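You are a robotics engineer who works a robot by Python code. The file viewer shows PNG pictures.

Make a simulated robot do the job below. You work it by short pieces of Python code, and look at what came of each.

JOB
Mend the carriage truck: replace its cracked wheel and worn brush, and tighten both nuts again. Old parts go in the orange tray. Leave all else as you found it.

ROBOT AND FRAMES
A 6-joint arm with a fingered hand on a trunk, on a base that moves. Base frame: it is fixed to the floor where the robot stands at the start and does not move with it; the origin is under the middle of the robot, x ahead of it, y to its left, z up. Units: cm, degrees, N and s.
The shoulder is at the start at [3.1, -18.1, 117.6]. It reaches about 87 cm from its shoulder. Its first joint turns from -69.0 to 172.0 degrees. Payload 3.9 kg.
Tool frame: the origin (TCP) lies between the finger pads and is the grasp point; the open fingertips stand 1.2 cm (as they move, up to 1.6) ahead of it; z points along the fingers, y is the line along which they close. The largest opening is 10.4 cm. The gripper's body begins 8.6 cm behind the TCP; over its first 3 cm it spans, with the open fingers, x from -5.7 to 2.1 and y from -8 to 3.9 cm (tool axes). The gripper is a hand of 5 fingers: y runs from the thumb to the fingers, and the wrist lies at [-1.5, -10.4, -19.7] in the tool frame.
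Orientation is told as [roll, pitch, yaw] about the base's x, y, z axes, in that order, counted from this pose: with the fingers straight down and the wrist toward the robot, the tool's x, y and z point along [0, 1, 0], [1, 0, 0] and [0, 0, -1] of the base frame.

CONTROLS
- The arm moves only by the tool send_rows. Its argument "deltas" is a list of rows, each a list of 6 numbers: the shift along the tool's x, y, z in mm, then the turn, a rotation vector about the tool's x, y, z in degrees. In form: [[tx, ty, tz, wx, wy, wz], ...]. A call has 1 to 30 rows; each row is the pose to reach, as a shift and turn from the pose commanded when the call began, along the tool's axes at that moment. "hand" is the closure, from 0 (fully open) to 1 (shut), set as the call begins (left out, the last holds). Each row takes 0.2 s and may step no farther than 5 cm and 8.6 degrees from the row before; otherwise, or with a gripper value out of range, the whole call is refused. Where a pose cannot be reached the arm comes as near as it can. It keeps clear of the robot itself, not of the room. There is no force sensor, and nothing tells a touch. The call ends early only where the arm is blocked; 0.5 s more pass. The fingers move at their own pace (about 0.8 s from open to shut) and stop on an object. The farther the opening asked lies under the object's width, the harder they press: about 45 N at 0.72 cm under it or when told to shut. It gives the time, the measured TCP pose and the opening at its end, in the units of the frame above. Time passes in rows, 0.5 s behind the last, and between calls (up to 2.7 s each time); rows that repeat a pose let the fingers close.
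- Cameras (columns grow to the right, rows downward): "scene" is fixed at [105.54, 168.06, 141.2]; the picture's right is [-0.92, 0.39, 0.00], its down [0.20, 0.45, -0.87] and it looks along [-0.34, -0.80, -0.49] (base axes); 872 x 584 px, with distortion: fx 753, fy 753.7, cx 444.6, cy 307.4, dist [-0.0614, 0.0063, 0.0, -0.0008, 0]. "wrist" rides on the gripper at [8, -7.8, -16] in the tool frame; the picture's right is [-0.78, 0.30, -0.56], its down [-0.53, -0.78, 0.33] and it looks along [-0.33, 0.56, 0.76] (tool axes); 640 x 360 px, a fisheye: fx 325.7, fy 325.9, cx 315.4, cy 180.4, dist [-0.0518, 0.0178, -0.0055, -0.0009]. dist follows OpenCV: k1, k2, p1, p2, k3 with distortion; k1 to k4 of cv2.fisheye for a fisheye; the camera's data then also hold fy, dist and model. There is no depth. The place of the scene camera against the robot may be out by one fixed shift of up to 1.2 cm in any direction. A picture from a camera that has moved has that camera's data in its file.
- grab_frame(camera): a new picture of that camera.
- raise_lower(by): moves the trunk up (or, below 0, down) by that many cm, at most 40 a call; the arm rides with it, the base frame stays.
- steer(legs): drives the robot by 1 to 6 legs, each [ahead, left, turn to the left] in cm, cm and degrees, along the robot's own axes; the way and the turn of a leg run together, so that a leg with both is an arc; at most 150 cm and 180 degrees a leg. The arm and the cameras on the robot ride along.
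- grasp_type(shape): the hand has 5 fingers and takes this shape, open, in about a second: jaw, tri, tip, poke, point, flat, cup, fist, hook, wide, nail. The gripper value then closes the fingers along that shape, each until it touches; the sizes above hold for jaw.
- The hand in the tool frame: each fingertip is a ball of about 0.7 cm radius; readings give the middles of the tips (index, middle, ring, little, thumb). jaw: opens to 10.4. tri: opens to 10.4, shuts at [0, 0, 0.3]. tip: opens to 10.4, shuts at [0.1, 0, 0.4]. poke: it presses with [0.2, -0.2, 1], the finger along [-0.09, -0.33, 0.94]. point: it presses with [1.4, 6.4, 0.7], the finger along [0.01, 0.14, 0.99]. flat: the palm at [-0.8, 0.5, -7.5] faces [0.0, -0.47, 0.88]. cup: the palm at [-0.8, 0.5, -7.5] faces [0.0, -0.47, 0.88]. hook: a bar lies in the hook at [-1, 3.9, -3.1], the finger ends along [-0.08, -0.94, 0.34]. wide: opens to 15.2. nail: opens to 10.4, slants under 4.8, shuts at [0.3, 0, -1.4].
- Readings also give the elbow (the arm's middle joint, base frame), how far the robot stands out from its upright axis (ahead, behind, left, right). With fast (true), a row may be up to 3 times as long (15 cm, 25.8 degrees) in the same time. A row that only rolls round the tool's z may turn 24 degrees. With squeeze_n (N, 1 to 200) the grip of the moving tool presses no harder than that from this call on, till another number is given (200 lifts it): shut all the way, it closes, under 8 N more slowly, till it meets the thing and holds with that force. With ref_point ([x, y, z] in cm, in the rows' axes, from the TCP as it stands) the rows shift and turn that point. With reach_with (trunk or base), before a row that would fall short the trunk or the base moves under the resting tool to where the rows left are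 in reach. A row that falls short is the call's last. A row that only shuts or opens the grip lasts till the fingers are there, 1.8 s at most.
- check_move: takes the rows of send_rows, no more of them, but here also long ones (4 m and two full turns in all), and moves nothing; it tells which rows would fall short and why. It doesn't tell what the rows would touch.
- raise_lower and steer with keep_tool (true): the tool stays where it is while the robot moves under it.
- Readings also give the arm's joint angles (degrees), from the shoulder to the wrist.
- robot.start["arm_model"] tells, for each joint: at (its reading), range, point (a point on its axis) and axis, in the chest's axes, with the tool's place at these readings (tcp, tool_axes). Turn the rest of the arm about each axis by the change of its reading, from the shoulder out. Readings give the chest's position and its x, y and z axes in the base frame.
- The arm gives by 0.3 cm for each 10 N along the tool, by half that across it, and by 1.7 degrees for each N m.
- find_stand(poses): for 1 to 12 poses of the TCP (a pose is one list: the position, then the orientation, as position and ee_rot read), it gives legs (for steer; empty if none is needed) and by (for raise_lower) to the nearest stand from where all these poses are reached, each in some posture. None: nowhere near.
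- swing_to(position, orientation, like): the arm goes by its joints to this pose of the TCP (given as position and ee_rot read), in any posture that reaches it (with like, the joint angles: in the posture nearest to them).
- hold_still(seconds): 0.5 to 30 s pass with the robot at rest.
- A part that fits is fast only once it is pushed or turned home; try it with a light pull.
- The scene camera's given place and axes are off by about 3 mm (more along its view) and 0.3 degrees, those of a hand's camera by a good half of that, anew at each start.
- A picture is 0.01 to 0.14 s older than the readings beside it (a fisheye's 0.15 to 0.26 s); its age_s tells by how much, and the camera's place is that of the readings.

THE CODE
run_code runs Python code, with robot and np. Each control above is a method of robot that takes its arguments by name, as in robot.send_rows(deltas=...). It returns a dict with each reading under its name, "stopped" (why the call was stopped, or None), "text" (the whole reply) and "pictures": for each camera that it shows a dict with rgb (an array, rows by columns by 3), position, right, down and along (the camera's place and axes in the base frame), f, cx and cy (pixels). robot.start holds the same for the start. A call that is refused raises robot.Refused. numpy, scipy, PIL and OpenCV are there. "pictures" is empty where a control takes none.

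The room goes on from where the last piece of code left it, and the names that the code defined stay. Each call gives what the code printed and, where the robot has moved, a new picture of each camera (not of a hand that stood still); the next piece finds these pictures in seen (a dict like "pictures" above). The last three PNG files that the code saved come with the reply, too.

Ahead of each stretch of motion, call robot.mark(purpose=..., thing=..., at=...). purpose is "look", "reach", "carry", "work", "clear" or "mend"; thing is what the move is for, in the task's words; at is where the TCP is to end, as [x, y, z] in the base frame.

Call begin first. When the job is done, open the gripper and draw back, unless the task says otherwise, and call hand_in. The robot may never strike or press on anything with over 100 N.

Request:
begin()

```text
The code runs in /workdir/runs/start0.
time_s: 0.0
position: [38.76, -17.14, 93.85]
ee_rot: [0.1, 0.2, 0.0]
opening: 10.37
shape: jaw
fingertips: [[0.59, 5.81, 0.3], [-1.02, 5.87, 0.41], [-2.86, 5.86, -0.01], [-4.31, 5.67, -1.9], [-0.01, -5.98, 0.24]]
joint angles: [22.6, 29.2, 0.0, 139.0, -149.7, 114.2, -156.3]
elbow: [14.67, -34.39, 90.96]
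trunk travel left (down, up): [-28.3, 17.4]
robot x, y, heading: [-0.04, -0.09, 0.2]
stands out: [46.5, 28.4, 28.4, 41.7]
chest position: [-0.65, -0.26, 117.95]
chest axes: [[0.9967, 0.0002, -0.0814], [0.0, 1.0, 0.0026], [0.0814, -0.0026, 0.9967]]
at 0 s; pictures: scene, wrist
```

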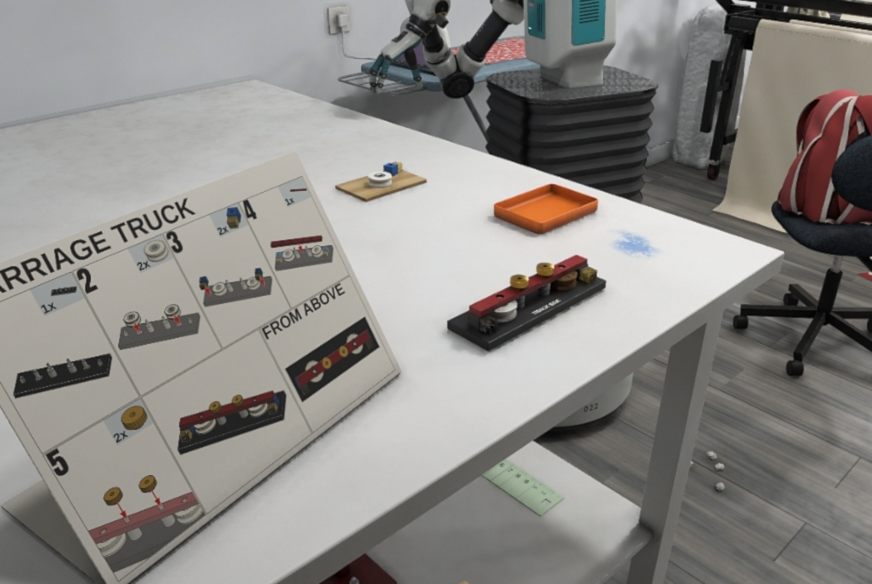

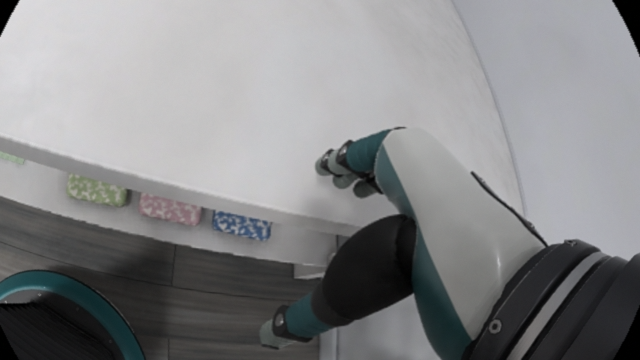

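```python
import pprint, os
from PIL import Image
s=robot.start
for k,v in s.items():
    if k=='pictures':
        for c,p in v.items():
            print(c,{a:(b if a!='rgb' else b.shape) for a,b in p.items()})
    else: print(k, v)
im=Image.fromarray(s['pictures']['scene']['rgb'])
im.crop((430,230,630,370)).resize((1400,980),Image.LANCZOS).save('a.png')
im.crop((320,140,450,215)).resize((1300,750),Image.LANCZOS).save('b.png')
im.crop((0,140,420,584)).resize((1260,1332),Image.LANCZOS).save('c.png')
print(os.listdir('.'))
```

```text
stopped None
text time_s: 0.0
position: [38.76, -17.14, 93.85]
ee_rot: [0.1, 0.2, 0.0]
opening: 10.37
shape: jaw
fingertips: [[0.59, 5.81, 0.3], [-1.02, 5.87, 0.41], [-2.86, 5.86, -0.01], [-4.31, 5.67, -1.9], [-0.01, -5.98, 0.24]]
joint angles: [22.6, 29.2, 0.0, 139.0, -149.7, 114.2, -156.3]
elbow: [14.67, -34.39, 90.96]
trunk travel left (down, up): [-28.3, 17.4]
robot x, y, heading: [-0.04, -0.09, 0.2]
stands out: [46.5, 28.4, 28.4, 41.7]
chest position: [-0.65, -0.26, 117.95]
chest axes: [[0.9967, 0.0002, -0.0814], [0.0, 1.0, 0.0026], [0.0814, -0.0026, 0.9967]]
time_s 0.0
position [38.76, -17.14, 93.85]
ee_rot [0.1, 0.2, 0.0]
opening 10.37
shape jaw
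fingertips [[0.59, 5.81, 0.3], [-1.02, 5.87, 0.41], [-2.86, 5.86, -0.01], [-4.31, 5.67, -1.9], [-0.01, -5.98, 0.24]]
joint angles [22.6, 29.2, 0.0, 139.0, -149.7, 114.2, -156.3]
elbow [14.67, -34.39, 90.96]
trunk travel left (down, up) [-28.3, 17.4]
robot x, y, heading [-0.04, -0.09, 0.2]
stands out [46.5, 28.4, 28.4, 41.7]
chest position [-0.65, -0.26, 117.95]
chest axes [[0.9967, 0.0002, -0.0814], [0.0, 1.0, 0.0026], [0.0814, -0.0026, 0.9967]]
scene {'position': array([105.54, 168.06, 141.2 ]), 'right': array([-0.919 ,  0.3944,  0.    ]), 'down': array([ 0.195 ,  0.4544, -0.8692]), 'along': array([-0.3428, -0.7988, -0.4944]), 'f': 753.0, 'cx': 444.6, 'cy': 307.4, 'fy': 753.7, 'dist': array([-0.0614,  0.0063,  0.    , -0.0008,  0.    ]), 'model': 'radial', 'age_s': 0.022, 'rgb': (584, 872, 3)}
wrist {'position': array([ 31.22,  -9.07, 109.71]), 'right': array([ 0.2971, -0.7765,  0.5557]), 'down': array([-0.7766, -0.535 , -0.3325]), 'along': array([ 0.5556, -0.3328, -0.762 ]), 'f': 325.7, 'cx': 315.4, 'cy': 180.4, 'fy': 325.9, 'dist': array([-0.0518,  0.0178, -0.0055, -0.0009]), 'model': 'fisheye', 'age_s': 0.232, 'rgb': (360, 640, 3)}
arm_model {'at': [22.56, 29.18, 0.0, 139.01, -149.74, 114.15, -156.29], 'range': [[-66.0, 170.0], [-23.0, 147.0], [0.0, 0.0], [2.0, 144.0], [-164.0, 164.0], [-115.0, 115.0], [-172.0, 172.0]], 'point': [[3.89, -10.86, 0.13], [3.89, -17.83, 0.15], [7.22, -22.69, -7.84], [17.75, -34.03, -25.34], [23.9, -31.4, -17.71], [29.31, -18.13, -1.67], [32.97, -18.14, -5.78]], 'axis': [[-0.0002, -1.0, 0.0026], [-0.9232, -0.0008, -0.3844], [0.0, 0.0, 0.0], [-0.1876, -0.8719, 0.4523], [0.3524, 0.3701, 0.8596], [-0.3001, 0.9147, -0.2709], [0.6647, -0.0032, -0.7471]], 'slides': [False, False, False, False, False, False, False], 'tcp': [41.32, -16.7, -20.49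], 'tool_axes': [[0.0004, 1.0, -0.0039], [0.9967, -0.0001, 0.0813], [0.0813, -0.0039, -0.9967]]}
['now.json', '.link', '.new', 'a.png', '.mark', 'c.png', '.shown', 'printed.txt', 'pics', 'b.png']
at 0 s; pictures: a.png, b.png, c.png
```

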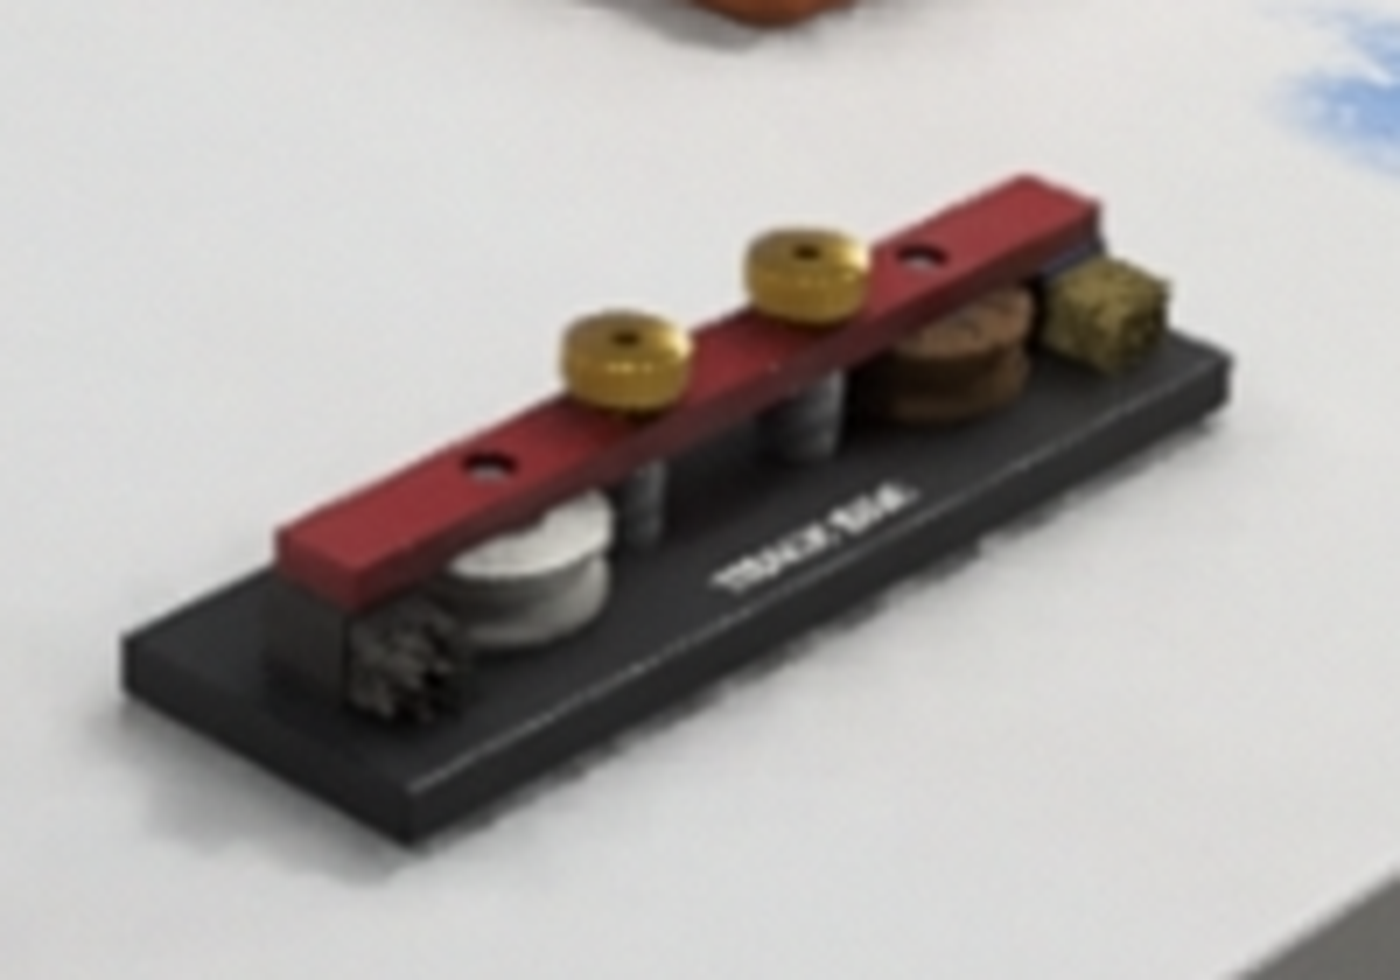

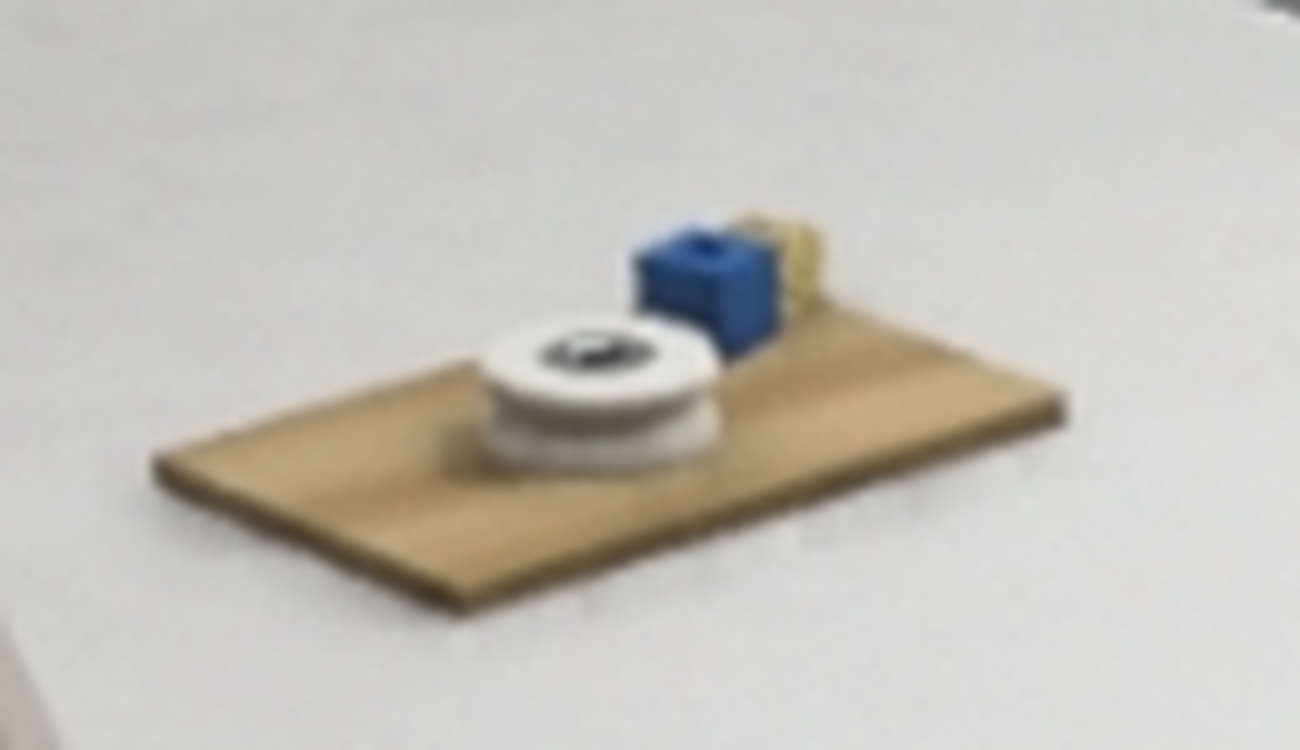

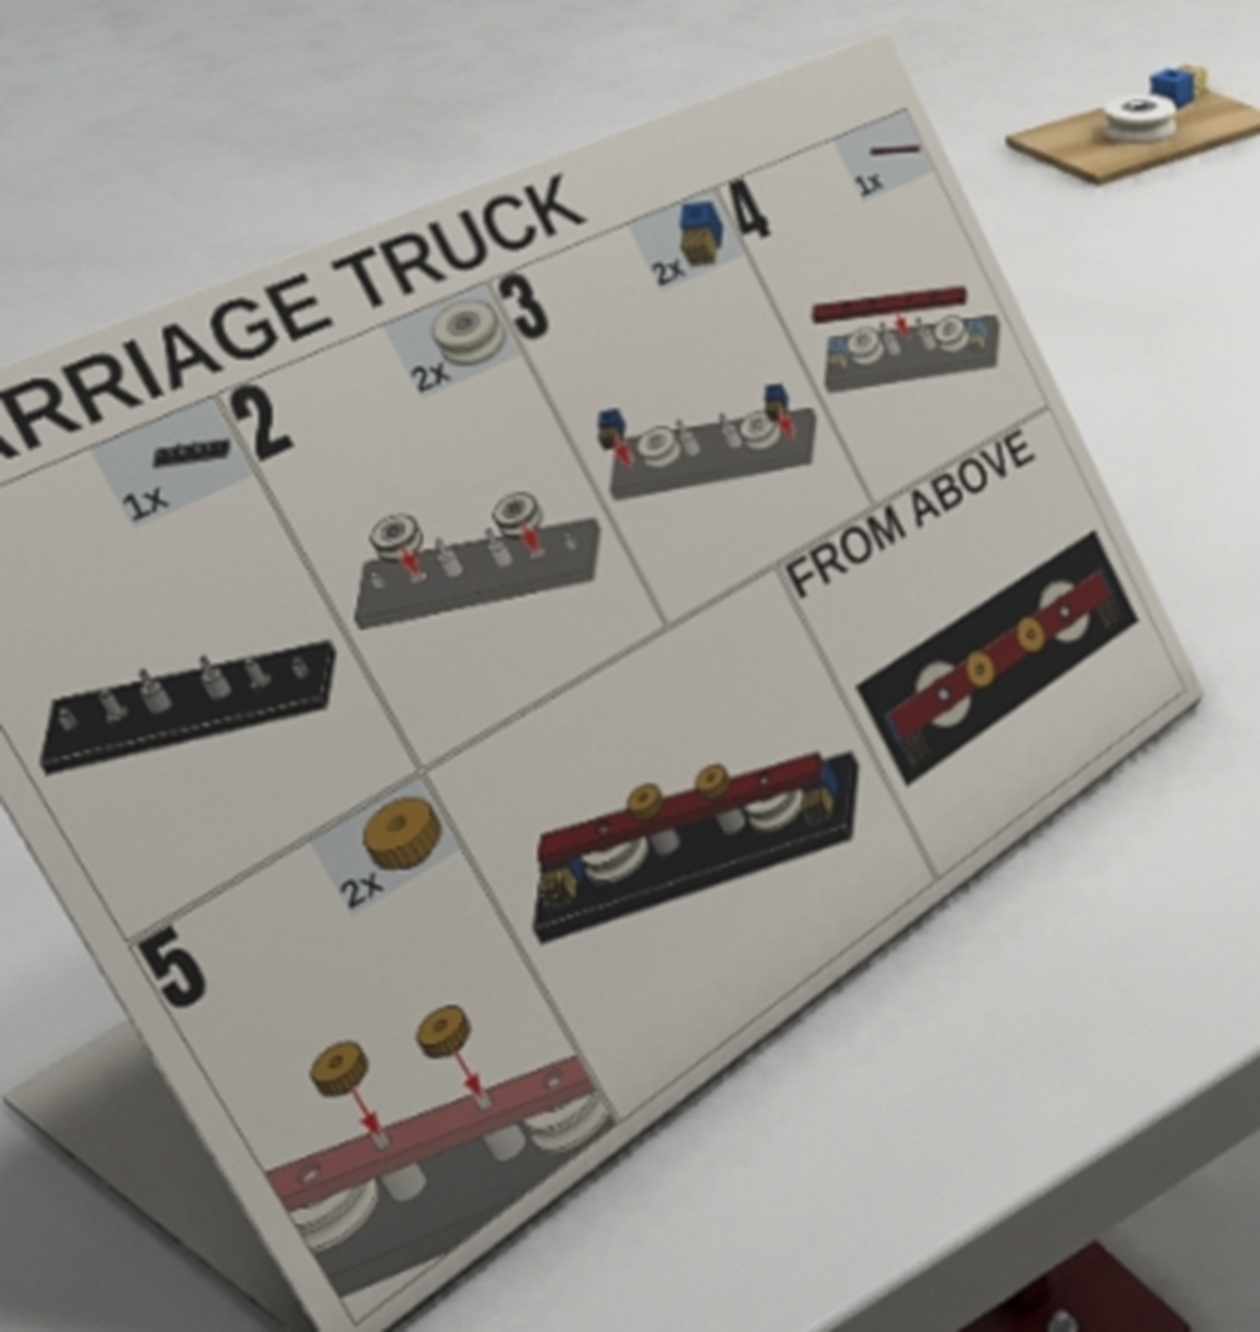

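```python
import cv2
from scipy.spatial.transform import Rotation as Rot
from scipy.optimize import least_squares
np.set_printoptions(precision=2,suppress=True,linewidth=150)
def camR(p): return np.array([p['right'],p['down'],p['along']],float)
def ray(p,u,v):
    K=np.array([[p['f'],0,p['cx']],[0,p.get('fy',p['f']),p['cy']],[0,0,1]],float)
    pt=np.array([[[u,v]]],float)
    if p['model']=='fisheye':
        xd=(u-p['cx'])/p['f']; yd=(v-p['cy'])/p['fy']; td=np.hypot(xd,yd); k=p['dist']; t=td
        for i in range(20):
            f=t*(1+k[0]*t**2+k[1]*t**4+k[2]*t**6+k[3]*t**8)-td
            df=1+3*k[0]*t**2+5*k[1]*t**4+7*k[2]*t**6+9*k[3]*t**8
            t-=f/df
        d=np.array([xd/max(td,1e-9)*np.sin(t),yd/max(td,1e-9)*np.sin(t),np.cos(t)])
    else:
        q=cv2.undistortPoints(pt,K,np.array(p['dist'],float))[0,0]; d=np.array([q[0],q[1],1])
    d=camR(p).T@d
    return np.array(p['position'],float),d/np.linalg.norm(d)
def proj(p,X):
    X=np.atleast_2d(np.array(X,float)); c=(X-np.array(p['position']))@camR(p).T
    k=p['dist']
    if p['model']=='fisheye':
        r=np.hypot(c[:,0],c[:,1]); t=np.arctan2(r,c[:,2]); td=t*(1+k[0]*t**2+k[1]*t**4+k[2]*t**6+k[3]*t**8)
        x=c[:,0]/r*td; y=c[:,1]/r*td
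    else:
        x0=c[:,0]/c[:,2]; y0=c[:,1]/c[:,2]; r2=x0**2+y0**2; g=1+k[0]*r2+k[1]*r2**2+k[4]*r2**3
        x=x0*g+2*k[2]*x0*y0+k[3]*(r2+2*x0**2); y=y0*g+k[2]*(r2+2*y0**2)+2*k[3]*x0*y0
    return np.stack([x*p['f']+p['cx'],y*p['fy']+p['cy']],1)
def onz(p,u,v,z):
    o,d=ray(p,u,v); return o+d*(z-o[2])/d[2]
def tri(obs):
    A=np.zeros((3,3));b=np.zeros(3)
    for p,u,v in obs:
        o,d=ray(p,u,v); M=np.eye(3)-np.outer(d,d); A+=M;b+=M@o
    X=np.linalg.solve(A,b)
    return X,[ (proj(p,X)[0]-[u,v]).round(1) for p,u,v in obs]
S0=s['pictures']['scene'];W0=s['pictures']['wrist']
for z in [70,72,74,76,78,80]:
    print(z,'scene edge',onz(S0,784,252,z),onz(S0,600,191,z),onz(S0,255,79,z),'| wrist',onz(W0,0,137,z),onz(W0,200,192,z),onz(W0,350,224,z))
Image.fromarray(W0['rgb']).resize((1600,900),Image.LANCZOS).save('a.png')
im.crop((200,0,872,300)).resize((1680,750),Image.LANCZOS).save('b.png')
```

```text
70 scene edge [-23.3   59.95  70.  ] [-6.06 12.12 70.  ] [  52.89 -155.26   70.  ] | wrist [37.45 16.96 70.  ] [ 48.04 -11.64  70.  ] [ 56.86 -35.03  70.  ]
72 scene edge [-19.68  62.98  72.  ] [-2.93 16.5  72.  ] [  54.37 -146.18   72.  ] | wrist [37.13 15.65 72.  ] [ 47.19 -11.51  72.  ] [ 55.57 -33.73  72.  ]
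74 scene edge [-16.06  66.02  74.  ] [ 0.21 20.88 74.  ] [  55.85 -137.1    74.  ] | wrist [36.82 14.34 74.  ] [ 46.35 -11.38  74.  ] [ 54.27 -32.42  74.  ]
76 scene edge [-12.44  69.06  76.  ] [ 3.34 25.26 76.  ] [  57.33 -128.02   76.  ] | wrist [36.51 13.03 76.  ] [ 45.5  -11.25  76.  ] [ 52.98 -31.11  76.  ]
78 scene edge [-8.82 72.09 78.  ] [ 6.48 29.64 78.  ] [  58.8  -118.93   78.  ] | wrist [36.19 11.72 78.  ] [ 44.65 -11.12  78.  ] [ 51.69 -29.8   78.  ]
80 scene edge [-5.2  75.13 80.  ] [ 9.61 34.02 80.  ] [  60.28 -109.85   80.  ] | wrist [35.88 10.41 80.  ] [ 43.81 -10.99  80.  ] [ 50.4 -28.5  80. ]
at 0 s; pictures: a.png, b.png
```

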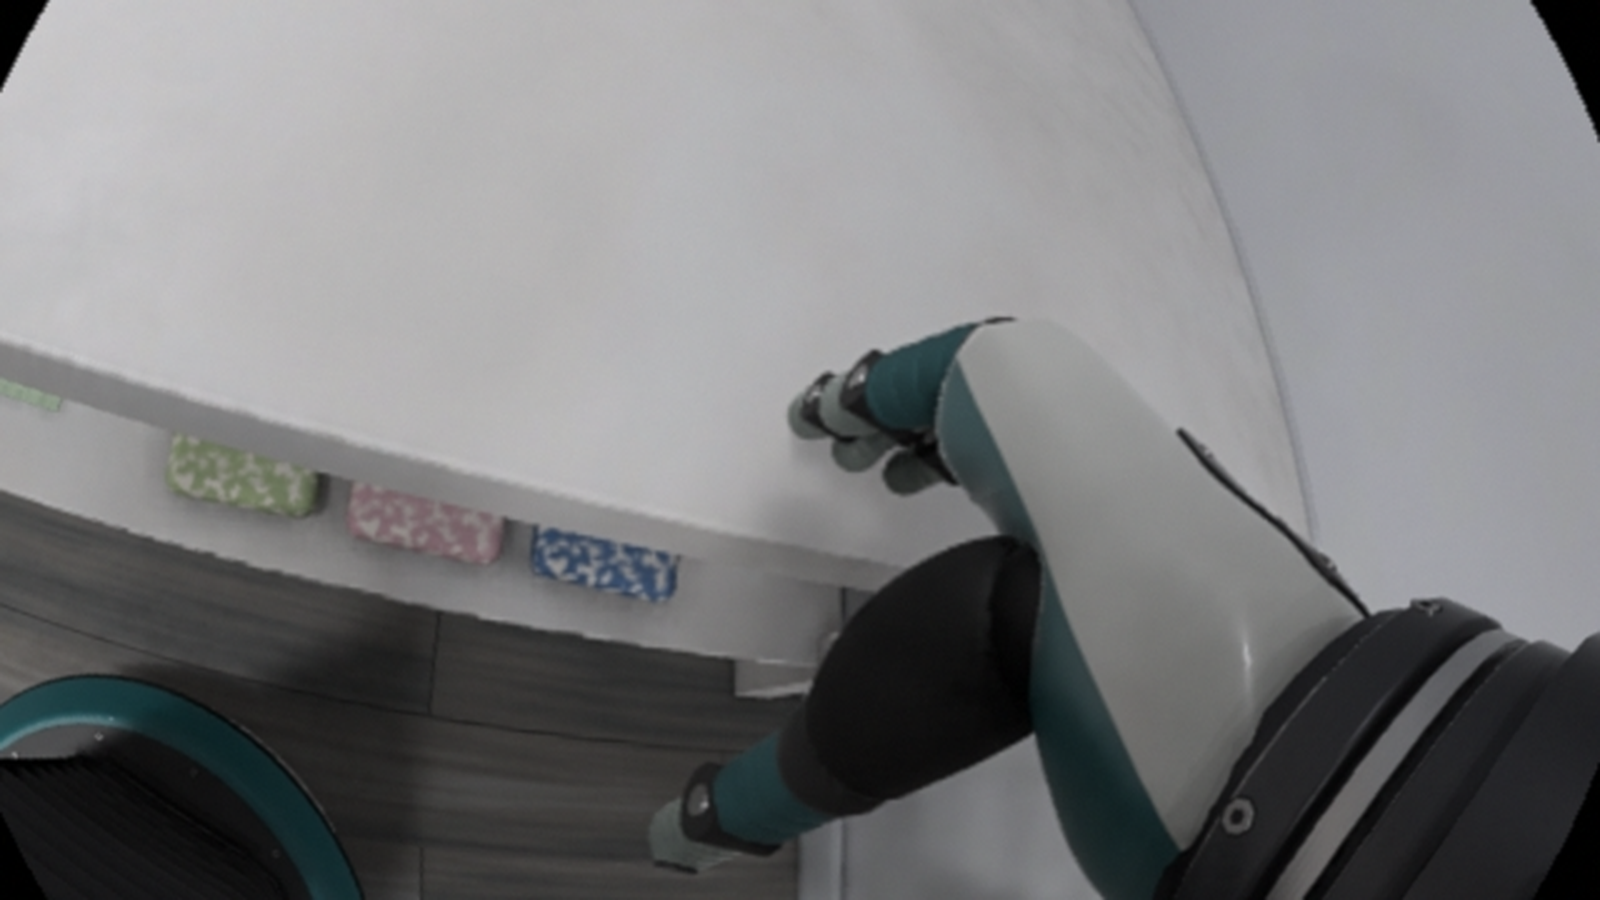

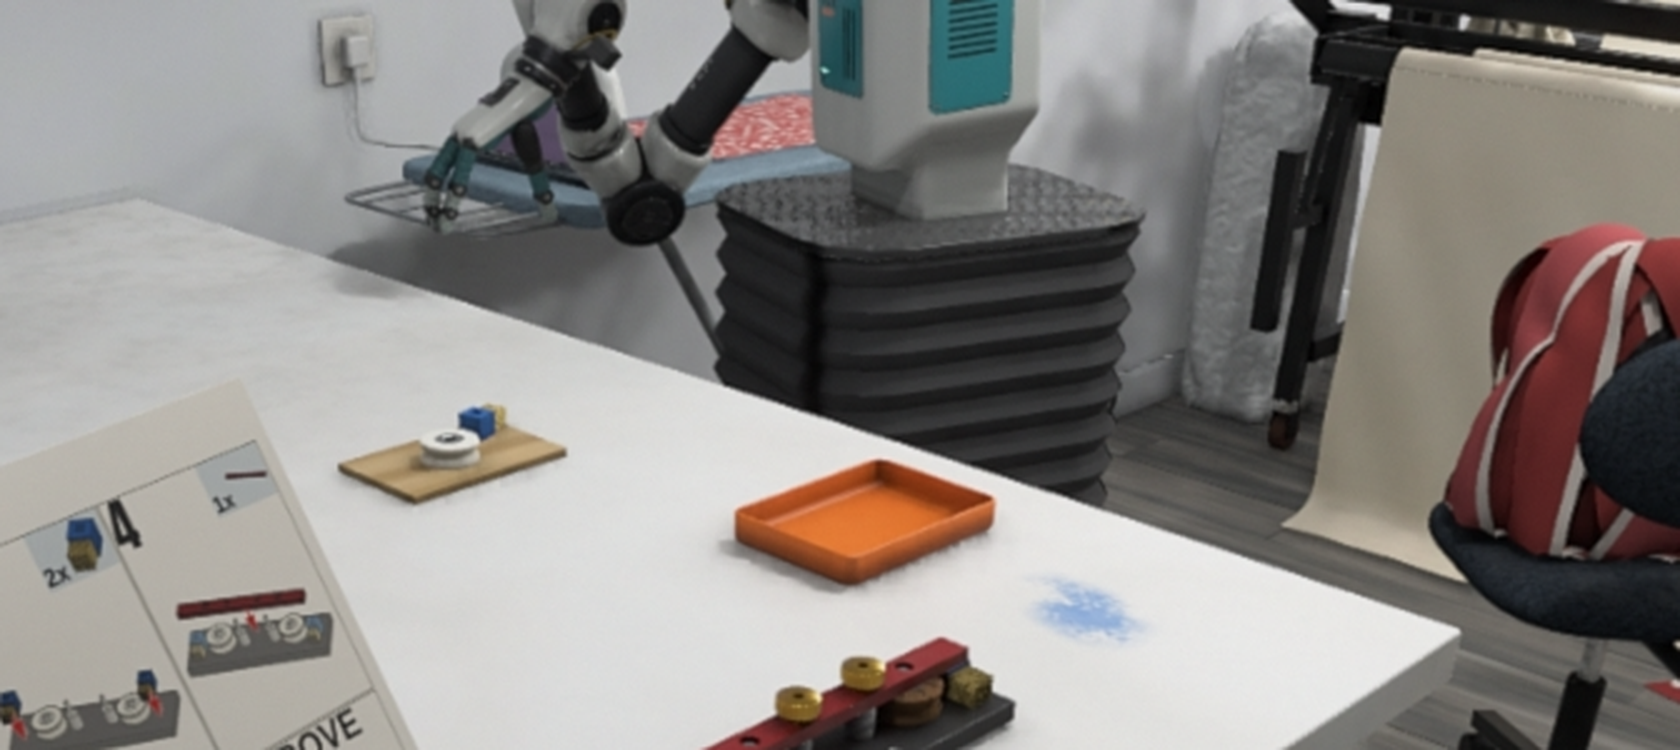

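```python
for z in [85,86,86.5,87,88]:
    a,b=onz(S0,784,252,z),onz(S0,255,79,z)
    d=(b-a)[:2];d/=np.linalg.norm(d);n=np.array([-d[1],d[0]])
    print(z,a,b,[round(float((onz(W0,*q,z)-a)[:2]@n),2) for q in [(0,135),(200,193),(350,225)]], np.degrees(np.arctan2(n[1],n[0])))
z=86.6
pts={'corner':(784,252,0),'front edge':(255,584,0),'farcorner':(255,79,0),
'base_near':(489,350.5,0),'base_left':(447.5,329,0),'base_right':(605.5,287,0),
'nutA':(519.3,278.5,6),'nutB':(545.2,266,6),
'tray1':(540,233,0),'tray2':(495,216,0),'tray3':(598,209,0),'tray4':(552,184,2),
'brd1':(335.5,188,0),'brd2':(366,201.5,0),'brd3':(426.5,182.5,0),'wheel':(380,175,2),'brush':(390.5,164.5,2.5),
'sheet1':(400,374,0),'sheet2':(140,580,0),'sheet3':(2,507,0),'blue':(633,243,0)}
for k,(u,v,h) in pts.items(): print(k,onz(S0,u,v,z+h))
# top view
def ortho(p,x0,x1,y0,y1,z,res):
    xs=np.arange(x1,x0,-res);ys=np.arange(y1,y0,-res)
    X,Y=np.meshgrid(xs,ys,indexing='ij')
    uv=proj(p,np.stack([X.ravel(),Y.ravel(),np.full(X.size,z)],1)).astype(np.float32)
    return cv2.remap(p['rgb'],uv[:,0].reshape(X.shape),uv[:,1].reshape(X.shape),cv2.INTER_CUBIC)
Image.fromarray(ortho(S0,-20,120,-30,140,z,0.15)).save('a.png')
```

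```text
85 [ 3.84 82.72 85.  ] [ 63.98 -87.15  85.  ] [4.39, 4.42, 4.71] 19.494948965910577
86 [ 5.65 84.24 86.  ] [ 64.72 -82.61  86.  ] [1.81, 1.84, 2.11] 19.494948965910577
86.5 [ 6.56 85.   86.5 ] [ 65.09 -80.34  86.5 ] [0.51, 0.54, 0.81] 19.494948965910574
87 [ 7.46 85.76 87.  ] [ 65.46 -78.06  87.  ] [-0.78, -0.75, -0.49] 19.49494896591058
88 [ 9.27 87.28 88.  ] [ 66.2  -73.52  88.  ] [-3.36, -3.34, -3.08] 19.494948965910577
corner [ 6.74 85.15 86.6 ]
front edge [103.11 119.25  86.6 ]
farcorner [ 65.16 -79.88  86.6 ]
base_near [66.82 92.85 86.6 ]
base_left [69.71 85.6  86.6 ]
base_right [42.32 83.8  86.6 ]
nutA [59.   86.15 92.6 ]
nutB [53.68 84.15 92.6 ]
tray1 [41.54 61.96 86.6 ]
tray2 [45.43 51.86 86.6 ]
tray3 [25.7  56.46 86.6 ]
tray4 [29.8  45.85 88.6 ]
brd1 [68.72 25.83 86.6 ]
brd2 [65.3 35.4 86.6]
brd3 [50.48 30.25 86.6 ]
wheel [59.6  27.43 88.6 ]
brush [55.89 23.48 89.1 ]
sheet1 [79.63 93.32 86.6 ]
sheet2 [112.72 114.84  86.6 ]
sheet3 [125.25  99.81  86.6 ]
blue [28.72 71.99 86.6 ]
at 0 s; pictures: a.png
```

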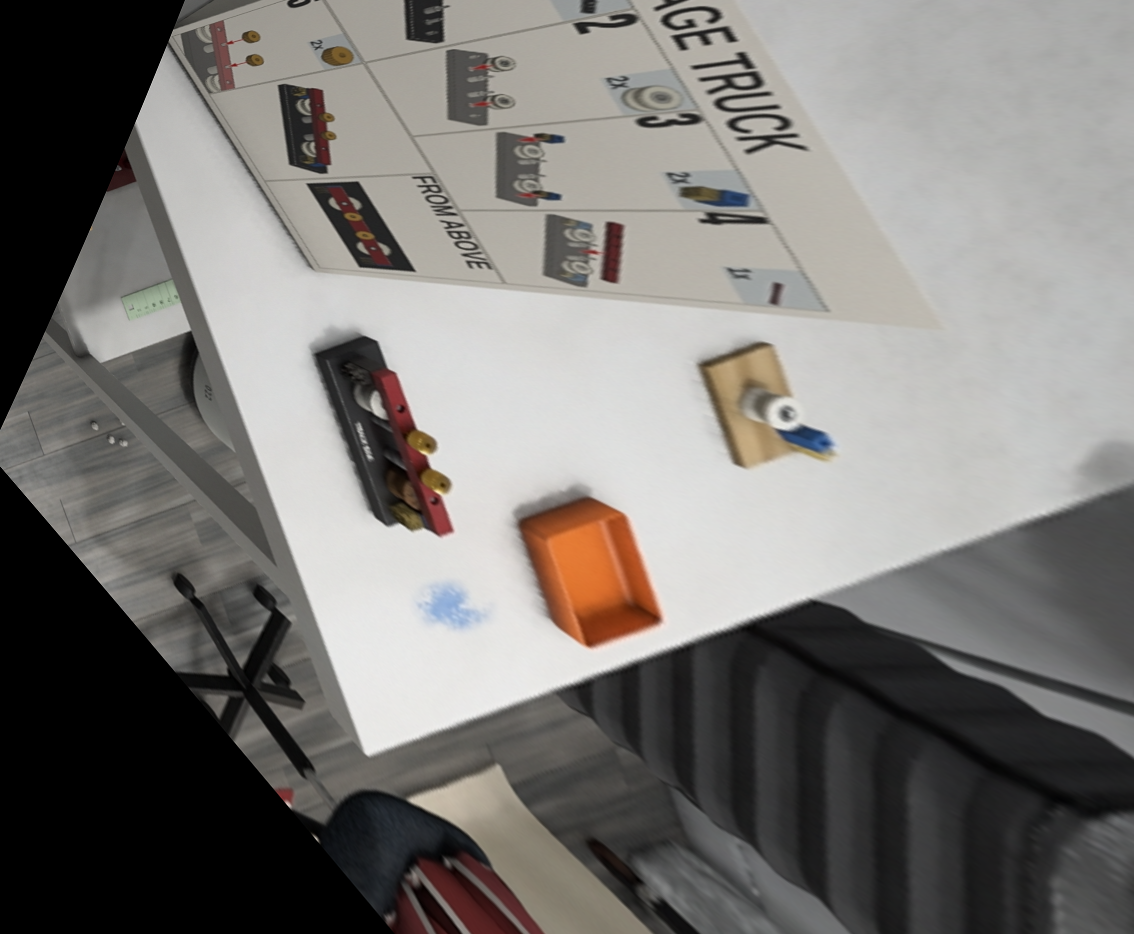

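```python
TH=np.radians(19.5); ZT=86.7
A_=np.array([np.cos(TH),np.sin(TH),0]);B_=np.array([-np.sin(TH),np.cos(TH),0])
def toT(X): X=np.array(X,float); return np.array([X@A_,X@B_,X[2]])
def toB(a,b,z): return a*A_+b*B_+np.array([0,0,z])
for k,(u,v,h) in pts.items(): print(k,toT(onz(S0,u,v,ZT+h)))
for k,(u,v,h) in {'cw1':(795,374,0),'cw2':(741,328,0),'cw3':(790,305,0),'chub':(826,312,10),'seat':(775,208,50),'seat2':(810,245,45),'p1':(712,455,1),'p2':(719,467,1),'p3':(720,487,1),'red':(866,277,0),'loom':(712,179,0),'cloth':(714,210,0),'cloth2':(780,231,0),'shelfc':(640,508,25),'rb':(592,408,15)}.items(): print(k,toT(onz(S0,u,v,h)))
def orthoT(p,a0,a1,b0,b1,z,res):
    # picture: up = +a, left = +b
    aa=np.arange(a1,a0,-res);bb=np.arange(b1,b0,-res)
    X,Y=np.meshgrid(aa,bb,indexing='ij')
    P=X.ravel()[:,None]*A_+Y.ravel()[:,None]*B_+np.array([0,0,z])
    uv=proj(p,P).astype(np.float32)
    return cv2.remap(p['rgb'],uv[:,0].reshape(X.shape),uv[:,1].reshape(X.shape),cv2.INTER_CUBIC)
o=orthoT(S0,-160,100,-100,160,0,0.25).copy()
def px(a,b): return (int((160-b)/0.25),int((100-a)/0.25))
cv2.rectangle(o,px(34.8,78),px(100,-97),(255,0,0),2); cv2.circle(o,px(0,0),int(28.4/.25),(0,255,0),2)
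Image.fromarray(o).save('a.png')
im.crop((620,60,872,584)).resize((630,1310),Image.LANCZOS).save('b.png')
```

```text
corner [35.  78.1 86.7]
front edge [137.04  78.08  86.7 ]
farcorner [ 34.98 -96.65  86.7 ]
base_near [94.09 65.32 86.7 ]
base_left [94.4  57.54 86.7 ]
base_right [68.02 64.97 86.7 ]
nutA [84.51 61.64 92.7 ]
nutB [78.85 61.53 92.7 ]
tray1 [60.02 44.69 86.7 ]
tray2 [60.31 33.89 86.7 ]
tray3 [43.28 44.79 86.7 ]
tray4 [43.61 33.45 88.7 ]
brd1 [73.55  1.63 86.7 ]
brd2 [73.53 11.78 86.7 ]
brd3 [57.86 11.86 86.7 ]
wheel [65.51  6.18 88.7 ]
brush [60.71  3.71 89.2 ]
sheet1 [106.3  61.5  86.7]
sheet2 [144.61  70.72  86.7 ]
sheet3 [151.39  52.41  86.7 ]
blue [51.29 58.39 86.7 ]
cw1 [-68.12  52.78   0.  ]
cw2 [-82.14  25.52   0.  ]
cw3 [-112.3    30.12    0.  ]
chub [-98.07  47.95  10.  ]
seat [-76.31  30.31  50.  ]
seat2 [-68.28  46.82  45.  ]
p1 [-10.01  55.25   1.  ]
p2 [-6.91 59.23  1.  ]
p3 [ 0.08 63.55  1.  ]
red [-159.53   41.39    0.  ]
loom [-217.54  -64.18    0.  ]
cloth [-177.59  -40.16    0.  ]
cloth2 [-177.7    -5.56    0.  ]
shelfc [45.09 65.19 25.  ]
rb [13.2  28.87 15.  ]
at 0 s; pictures: a.png, b.png
```

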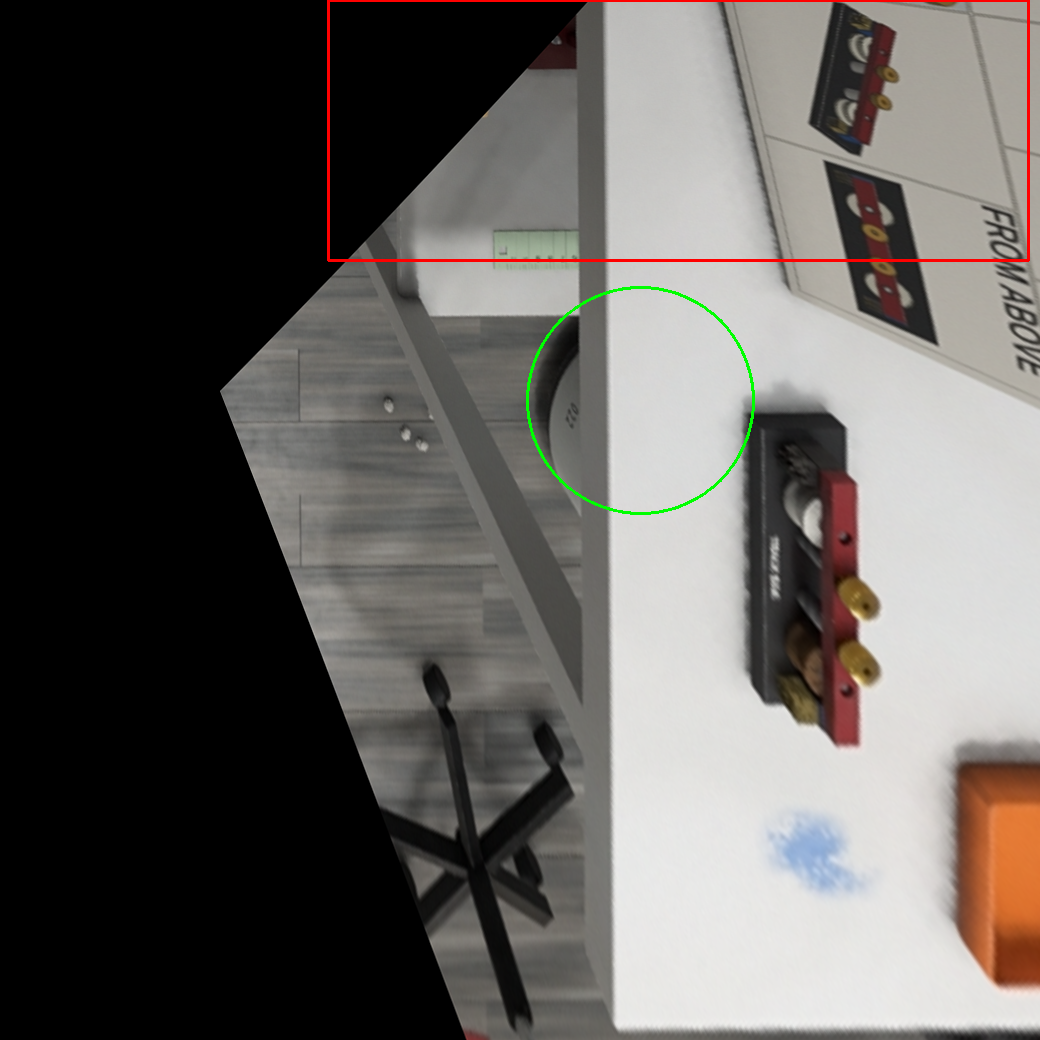

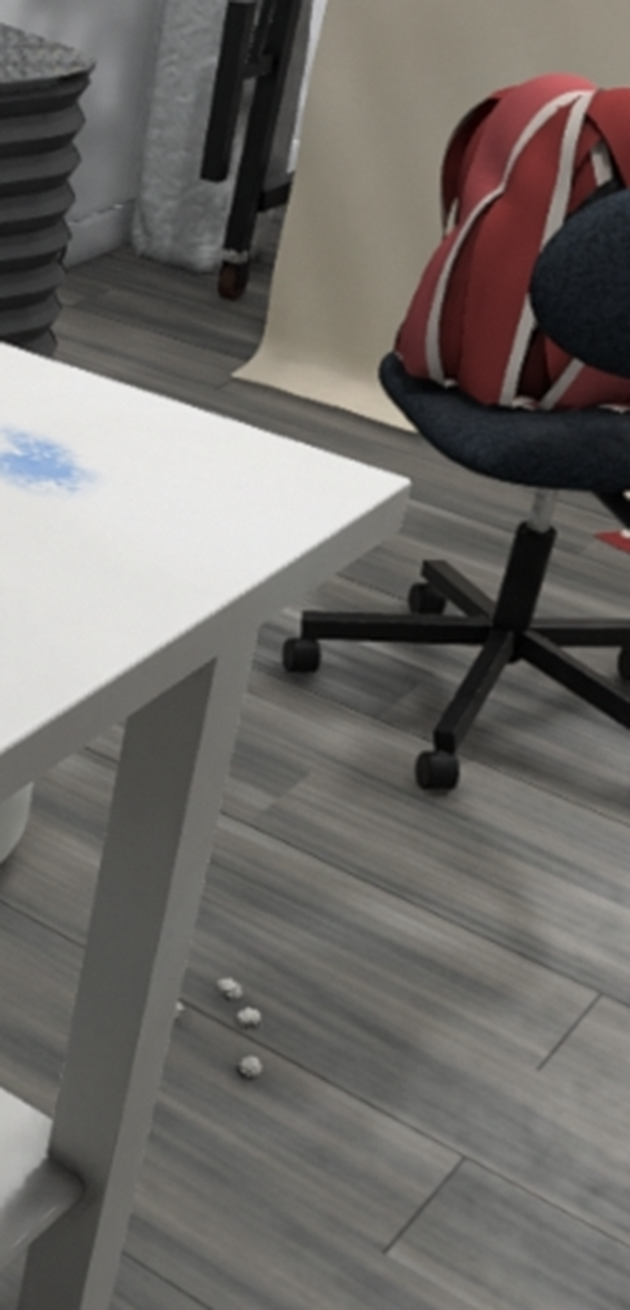

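```python
R0=np.array([[0,1,0],[1,0,0],[0,0,-1]],float).T  # columns: tool axes in base
def rpy2R(r): return Rot.from_euler('xyz',r,degrees=True).as_matrix()@R0
def R2rpy(R): return Rot.from_matrix(R@R0.T).as_euler('xyz',degrees=True)
AM=s['arm_model']
def fk(q,full=False):
    R=np.eye(3);t=np.zeros(3);P=[]
    for i in range(7):
        p=np.array(AM['point'][i]);ax=np.array(AM['axis'][i])
        P.append(R@p+t)
        if np.linalg.norm(ax)<.5: continue
        Ri=Rot.from_rotvec(ax/np.linalg.norm(ax)*np.radians(q[i]-AM['at'][i])).as_matrix()
        t=R@(p-Ri@p)+t; R=R@Ri
    X=R@np.array(AM['tcp'])+t; Rt=R@np.array(AM['tool_axes']).T
    return (X,Rt,P) if full else (X,Rt)
print(fk(AM['at']))
def P6(a,b,z,yawT): return [*map(float,toB(a,b,z)),0,0,float(yawT+19.5)]
for name,poses in {
 'nutA yaw0':[P6(84.5,61.5,92.3,0)],
 'brush yaw0':[P6(92.5,61.5,89.3,0)],
 'nuts range':[P6(84.5,61.5,92.3,y) for y in (-45,0,45)],
 'nuts range front':[P6(84.5,61.5,92.3,y) for y in (-135,-90,-45)],
 'spares':[P6(65.5,6,88.5,0),P6(60.7,3.7,88.5,0)],
 'all':[P6(65.5,6,88.5,0),P6(92.5,61.5,89.3,0),P6(52,39,92,0)],
 }.items():
    r=robot.find_stand(poses=poses); print(name,r['text'])
```

```text
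(array([ 41.32, -16.7 , -20.49]), array([[ 0.  ,  1.  ,  0.08],
       [ 1.  , -0.  , -0.  ],
       [-0.  ,  0.08, -1.  ]]))
nutA yaw0 legs: [[-7.5, 52.5, 0.0], [0.0, 0.0, 60.0]]
by: -10.0
brush yaw0 legs: [[7.5, 112.5, 0.0]]
by: 0.0
nuts range legs: [[7.5, 112.5, 0.0]]
by: 0.0
nuts range front legs: [[0.0, 120.0, 0.0], [0.0, 0.0, 15.0]]
by: -10.0
spares legs: [[0.0, 15.0, 0.0], [0.0, 0.0, 30.0]]
by: 0.0
all legs: None
by: None
at 0 s; pictures: scene, wrist
```

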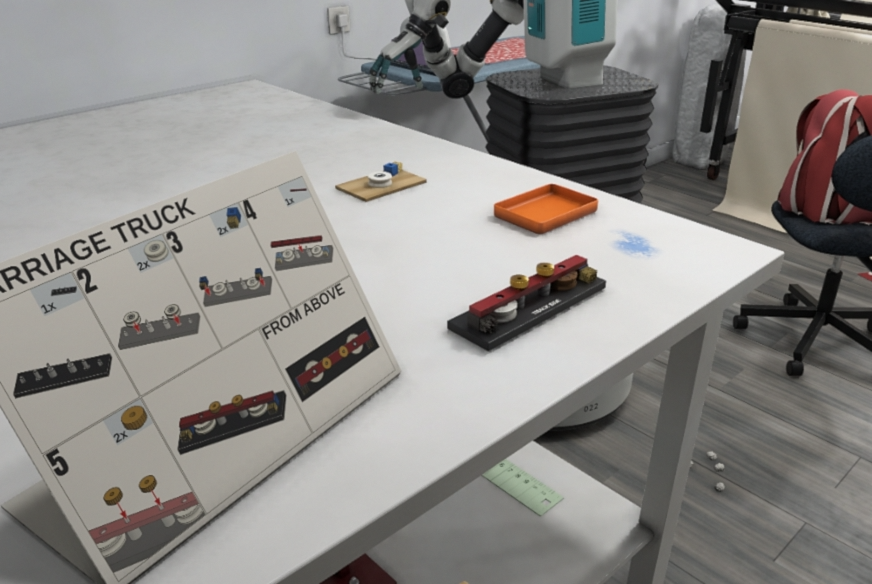

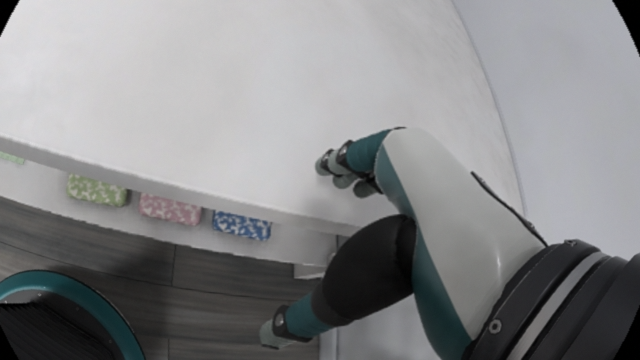

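```python
LIM=np.array(AM['range'],float); JI=[0,1,3,4,5,6]
PT=np.array(AM['point'],float);AX=np.array(AM['axis'],float)
for i in JI: AX[i]/=np.linalg.norm(AX[i])
Q0=np.array(AM['at'],float); TCP0=np.array(AM['tcp']); RT0=np.array(AM['tool_axes']).T
def rod(a,t):
    K=np.array([[0,-a[2],a[1]],[a[2],0,-a[0]],[-a[1],a[0],0]]);return np.eye(3)+np.sin(t)*K+(1-np.cos(t))*K@K
def fkJ(q):
    R=np.eye(3);t=np.zeros(3);P=[];Ax=[]
    for i in JI:
        P.append(R@PT[i]+t);Ax.append(R@AX[i])
        Ri=rod(AX[i],np.radians(q[i]-Q0[i])); t=R@(PT[i]-Ri@PT[i])+t; R=R@Ri
    X=R@TCP0+t;Rt=R@RT0;P=np.array(P);Ax=np.array(Ax)
    J=np.vstack([np.cross(Ax,X-P).T,20*Ax.T])
    return X,Rt,J,P
def rv(R):
    w=np.array([R[2,1]-R[1,2],R[0,2]-R[2,0],R[1,0]-R[0,1]])/2; sn=np.linalg.norm(w); c=(np.trace(R)-1)/2
    return w*(np.arctan2(sn,c)/sn) if sn>1e-9 else w
def ik(X,R,q,it=40):
    q=np.array(q,float)
    for k in range(it):
        x,r,J,P=fkJ(q); e=np.r_[X-x,20*rv(R@r.T)]
        if np.linalg.norm(e)<0.02: return q,True
        dq=np.linalg.solve(J.T@J+0.5*np.eye(6),J.T@e); m=np.abs(dq).max()
        if m>0.35: dq*=0.35/m
        q[JI]+=np.degrees(dq); q=np.clip(q,LIM[:,0],LIM[:,1])
    return q,False
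def Rz(d): return rod(np.array([0,0,1.]),np.radians(d))
def Ry(d): return rod(np.array([0,1.,0]),np.radians(d))
def Rx(d): return rod(np.array([1.,0,0]),np.radians(d))
def chest(dz,pitch=4.67): return np.array([-0.6,0,117.95+dz]),Ry(pitch)
def yawrange(x,y,z,dz,pitch=4.67,verbose=False):
    c,Rc=chest(dz,pitch); X=Rc.T@(np.array([x,y,z])-c)
    for y0 in (0,20,-20,40,-40):
        q,ok=ik(X,Rc.T@Rz(y0)@R0,Q0+[0,0,0,-20,0,-20,0],80)
        if ok: break
    if not ok: return None
    out=[]
    for sg in (-1,1):
        qq=q.copy();yy=y0
        while abs(yy)<270:
            q2,ok=ik(X,Rc.T@Rz(yy+5*sg)@R0,qq,15)
            if not ok or np.abs(q2-qq).max()>25: break
            qq=q2;yy+=5*sg
            if verbose: print(yy,qq.round(0), (Rc@fkJ(qq)[3][2]+c).round(0))
        out.append(yy)
    return out
for dz,pitch in ((0,4.67),(8,2),(16,0)):
    print('dz',dz)
    for x in (35,40,45,50,55,60):
        print(x,[ (y,yawrange(x,y,92.5,dz,pitch)) for y in (-45,-35,-25,-15,-5,5,15)])
```

```text
dz 0
35 [(-45, None), (-35, None), (-25, [-30, 5]), (-15, [10, 25]), (-5, None), (5, None), (15, None)]
40 [(-45, None), (-35, [-55, -25]), (-25, [-25, 20]), (-15, [0, 15]), (-5, None), (5, None), (15, None)]
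45 [(-45, [-75, -25]), (-35, [-50, 5]), (-25, [-25, 10]), (-15, [0, 5]), (-5, None), (5, None), (15, None)]
50 [(-45, [-60, -10]), (-35, [-45, 0]), (-25, [-20, 5]), (-15, None), (-5, None), (5, None), (15, None)]
55 [(-45, [-50, -20]), (-35, [-35, -10]), (-25, None), (-15, None), (-5, None), (5, None), (15, None)]
60 [(-45, [-40, -25]), (-35, [-25, -15]), (-25, None), (-15, None), (-5, None), (5, None), (15, None)]
dz 8
35 [(-45, None), (-35, [-65, -30]), (-25, [-30, 25]), (-15, [0, 15]), (-5, None), (5, None), (15, None)]
40 [(-45, [-90, -40]), (-35, [-55, 0]), (-25, [-25, 15]), (-15, None), (-5, None), (5, None), (15, None)]
45 [(-45, [-70, -5]), (-35, [-45, 5]), (-25, [-20, 5]), (-15, None), (-5, None), (5, None), (15, None)]
50 [(-45, [-55, -15]), (-35, [-35, -5]), (-25, [-15, 0]), (-15, None), (-5, None), (5, None), (15, None)]
55 [(-45, [-45, -20]), (-35, [-30, -10]), (-25, None), (-15, None), (-5, None), (5, None), (15, None)]
60 [(-45, None), (-35, [-20, -15]), (-25, None), (-15, None), (-5, None), (5, None), (15, None)]
dz 16
35 [(-45, [-95, -35]), (-35, [-45, 15]), (-25, [-15, 15]), (-15, None), (-5, None), (5, None), (15, None)]
40 [(-45, [-70, -5]), (-35, [-40, 5]), (-25, [-15, 10]), (-15, None), (-5, None), (5, None), (15, None)]
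45 [(-45, [-55, -10]), (-35, [-35, 0]), (-25, [-10, 0]), (-15, None), (-5, None), (5, None), (15, None)]
50 [(-45, [-45, -15]), (-35, [-30, -10]), (-25, None), (-15, None), (-5, None), (5, None), (15, None)]
55 [(-45, [-40, -20]), (-35, [-25, -15]), (-25, None), (-15, None), (-5, None), (5, None), (15, None)]
60 [(-45, None), (-35, [-20, -20]), (-25, None), (-15, None), (-5, None), (5, None), (15, None)]
at 0 s; pictures: none, as the robot has not moved
```

```python
QF=np.array([22.6,29.2,0,120,30.3,-95,23.7])
def yawrange(x,y,z,dz,pitch=4.67,verbose=False,seed=QF,tilt=0):
    c,Rc=chest(dz,pitch); X=Rc.T@(np.array([x,y,z])-c)
    for y0 in (0,20,-20,40,-40,60,80):
        q,ok=ik(X,Rc.T@Rz(y0)@Ry(-tilt)@R0,seed,60)
        if ok: break
    if not ok: return None
    out=[]
    for sg in (-1,1):
        qq=q.copy();yy=y0
        while abs(yy)<270:
            q2,ok=ik(X,Rc.T@Rz(yy+5*sg)@Ry(-tilt)@R0,qq,15)
            if not ok or np.abs(q2-qq).max()>25: break
            qq=q2;yy+=5*sg
            if verbose: print(yy,qq.round(0), (Rc@fkJ(qq)[3][2]+c).round(0))
        out.append(yy)
    return out
for dz,pitch in ((0,4.67),(8,2),(16,0)):
    print('dz',dz)
    for x in (35,40,45,50,55,60):
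        print(x,[ (y,yawrange(x,y,92.5,dz,pitch)) for y in (-45,-35,-25,-15,-5,5,15)])
yawrange(45,-15,92.5,12,1,True)
```

```text
dz 0
35 [(-45, None), (-35, None), (-25, [-60, -30]), (-15, None), (-5, None), (5, None), (15, None)]
40 [(-45, [65, 95]), (-35, [65, 100]), (-25, [0, 95]), (-15, None), (-5, None), (5, None), (15, None)]
45 [(-45, [40, 80]), (-35, [-50, 90]), (-25, [-75, 85]), (-15, None), (-5, None), (5, None), (15, None)]
50 [(-45, [-85, 75]), (-35, [-75, 80]), (-25, [-80, 75]), (-15, [-5, 40]), (-5, None), (5, None), (15, None)]
55 [(-45, [-110, 80]), (-35, [-90, 75]), (-25, [-85, 75]), (-15, [-25, 65]), (-5, [35, 65]), (5, None), (15, None)]
60 [(-45, [-120, 55]), (-35, [-120, 85]), (-25, [-100, 80]), (-15, [-95, 80]), (-5, [20, 95]), (5, [70, 115]), (15, None)]
dz 8
35 [(-45, [80, 110]), (-35, [-75, -30]), (-25, [-100, -10]), (-15, [20, 80]), (-5, None), (5, None), (15, None)]
40 [(-45, [50, 100]), (-35, [-80, -5]), (-25, [-95, 100]), (-15, [10, 75]), (-5, None), (5, None), (15, None)]
45 [(-45, [-95, 90]), (-35, [-90, 95]), (-25, [-95, 90]), (-15, [0, 75]), (-5, [60, 65]), (5, None), (15, None)]
50 [(-45, [-110, 85]), (-35, [-100, 90]), (-25, [-100, 85]), (-15, [-10, 80]), (-5, [45, 75]), (5, None), (15, None)]
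55 [(-45, [-140, 75]), (-35, [-115, 90]), (-25, [-105, 90]), (-15, [-35, 90]), (-5, [30, 95]), (5, None), (15, None)]
60 [(-45, [-115, 50]), (-35, [-125, 80]), (-25, [-130, 100]), (-15, [-120, 115]), (-5, [15, 115]), (5, [65, 105]), (15, None)]
dz 16
35 [(-45, [-105, -35]), (-35, [-100, 15]), (-25, [-110, 110]), (-15, [10, 90]), (-5, [75, 80]), (5, None), (15, None)]
40 [(-45, [-110, 105]), (-35, [-105, 105]), (-25, [-110, 100]), (-15, [5, 90]), (-5, [60, 85]), (5, None), (15, None)]
45 [(-45, [-125, 100]), (-35, [-115, 100]), (-25, [-110, 100]), (-15, [-10, 95]), (-5, [50, 95]), (5, None), (15, None)]
50 [(-45, [-155, 85]), (-35, [-125, 105]), (-25, [-115, 100]), (-15, [-25, 100]), (-5, [35, 105]), (5, None), (15, None)]
55 [(-45, [-125, 60]), (-35, [-140, 95]), (-25, [-145, 120]), (-15, [-140, 135]), (-5, [25, 130]), (5, [75, 120]), (15, None)]
60 [(-45, [-100, 40]), (-35, [-110, 65]), (-25, [-115, 85]), (-15, [-105, 100]), (-5, [5, 100]), (5, [55, 95]), (15, None)]
5 [  5. -19.   0. 120. -13. -87. -13.] [ 9. -7. 99.]
10 [  6. -16.   0. 121.  -8. -89. -16.] [ 9. -9. 99.]
15 [  6. -14.   0. 121.  -3. -91. -19.] [  9. -10.  98.]
20 [  7. -11.   0. 121.   2. -92. -22.] [  9. -11.  98.]
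25 [  7.  -9.   0. 121.   7. -94. -24.] [ 10. -13.  98.]
30 [  8.  -6.   0. 121.  12. -95. -26.] [ 10. -14.  98.]
35 [  8.  -4.   0. 121.  17. -97. -29.] [ 10. -16.  98.]
40 [  9.  -2.   0. 120.  21. -98. -31.] [ 11. -17.  98.]
45 [ 10.  -0.   0. 119.  26. -99. -34.] [ 11. -18.  98.]
50 [  11.    2.    0.  118.   30. -101.  -37.] [ 12. -19.  98.]
55 [  12.    3.    0.  117.   34. -102.  -40.] [ 13. -20.  98.]
60 [  13.    4.    0.  116.   37. -104.  -43.] [ 13. -20.  98.]
65 [  14.    5.    0.  114.   40. -105.  -46.] [ 14. -21.  99.]
70 [  16.    6.    0.  113.   43. -107.  -50.] [ 15. -21.  99.]
75 [  17.    6.    0.  111.   45. -109.  -54.] [ 15. -22.  99.]
80 [  19.    7.    0.  109.   47. -112.  -57.] [ 16. -22. 100.]
85 [  20.    7.    0.  107.   49. -114.  -61.] [ 17. -22. 100.]
at 0 s; pictures: none, as the robot has not moved
```

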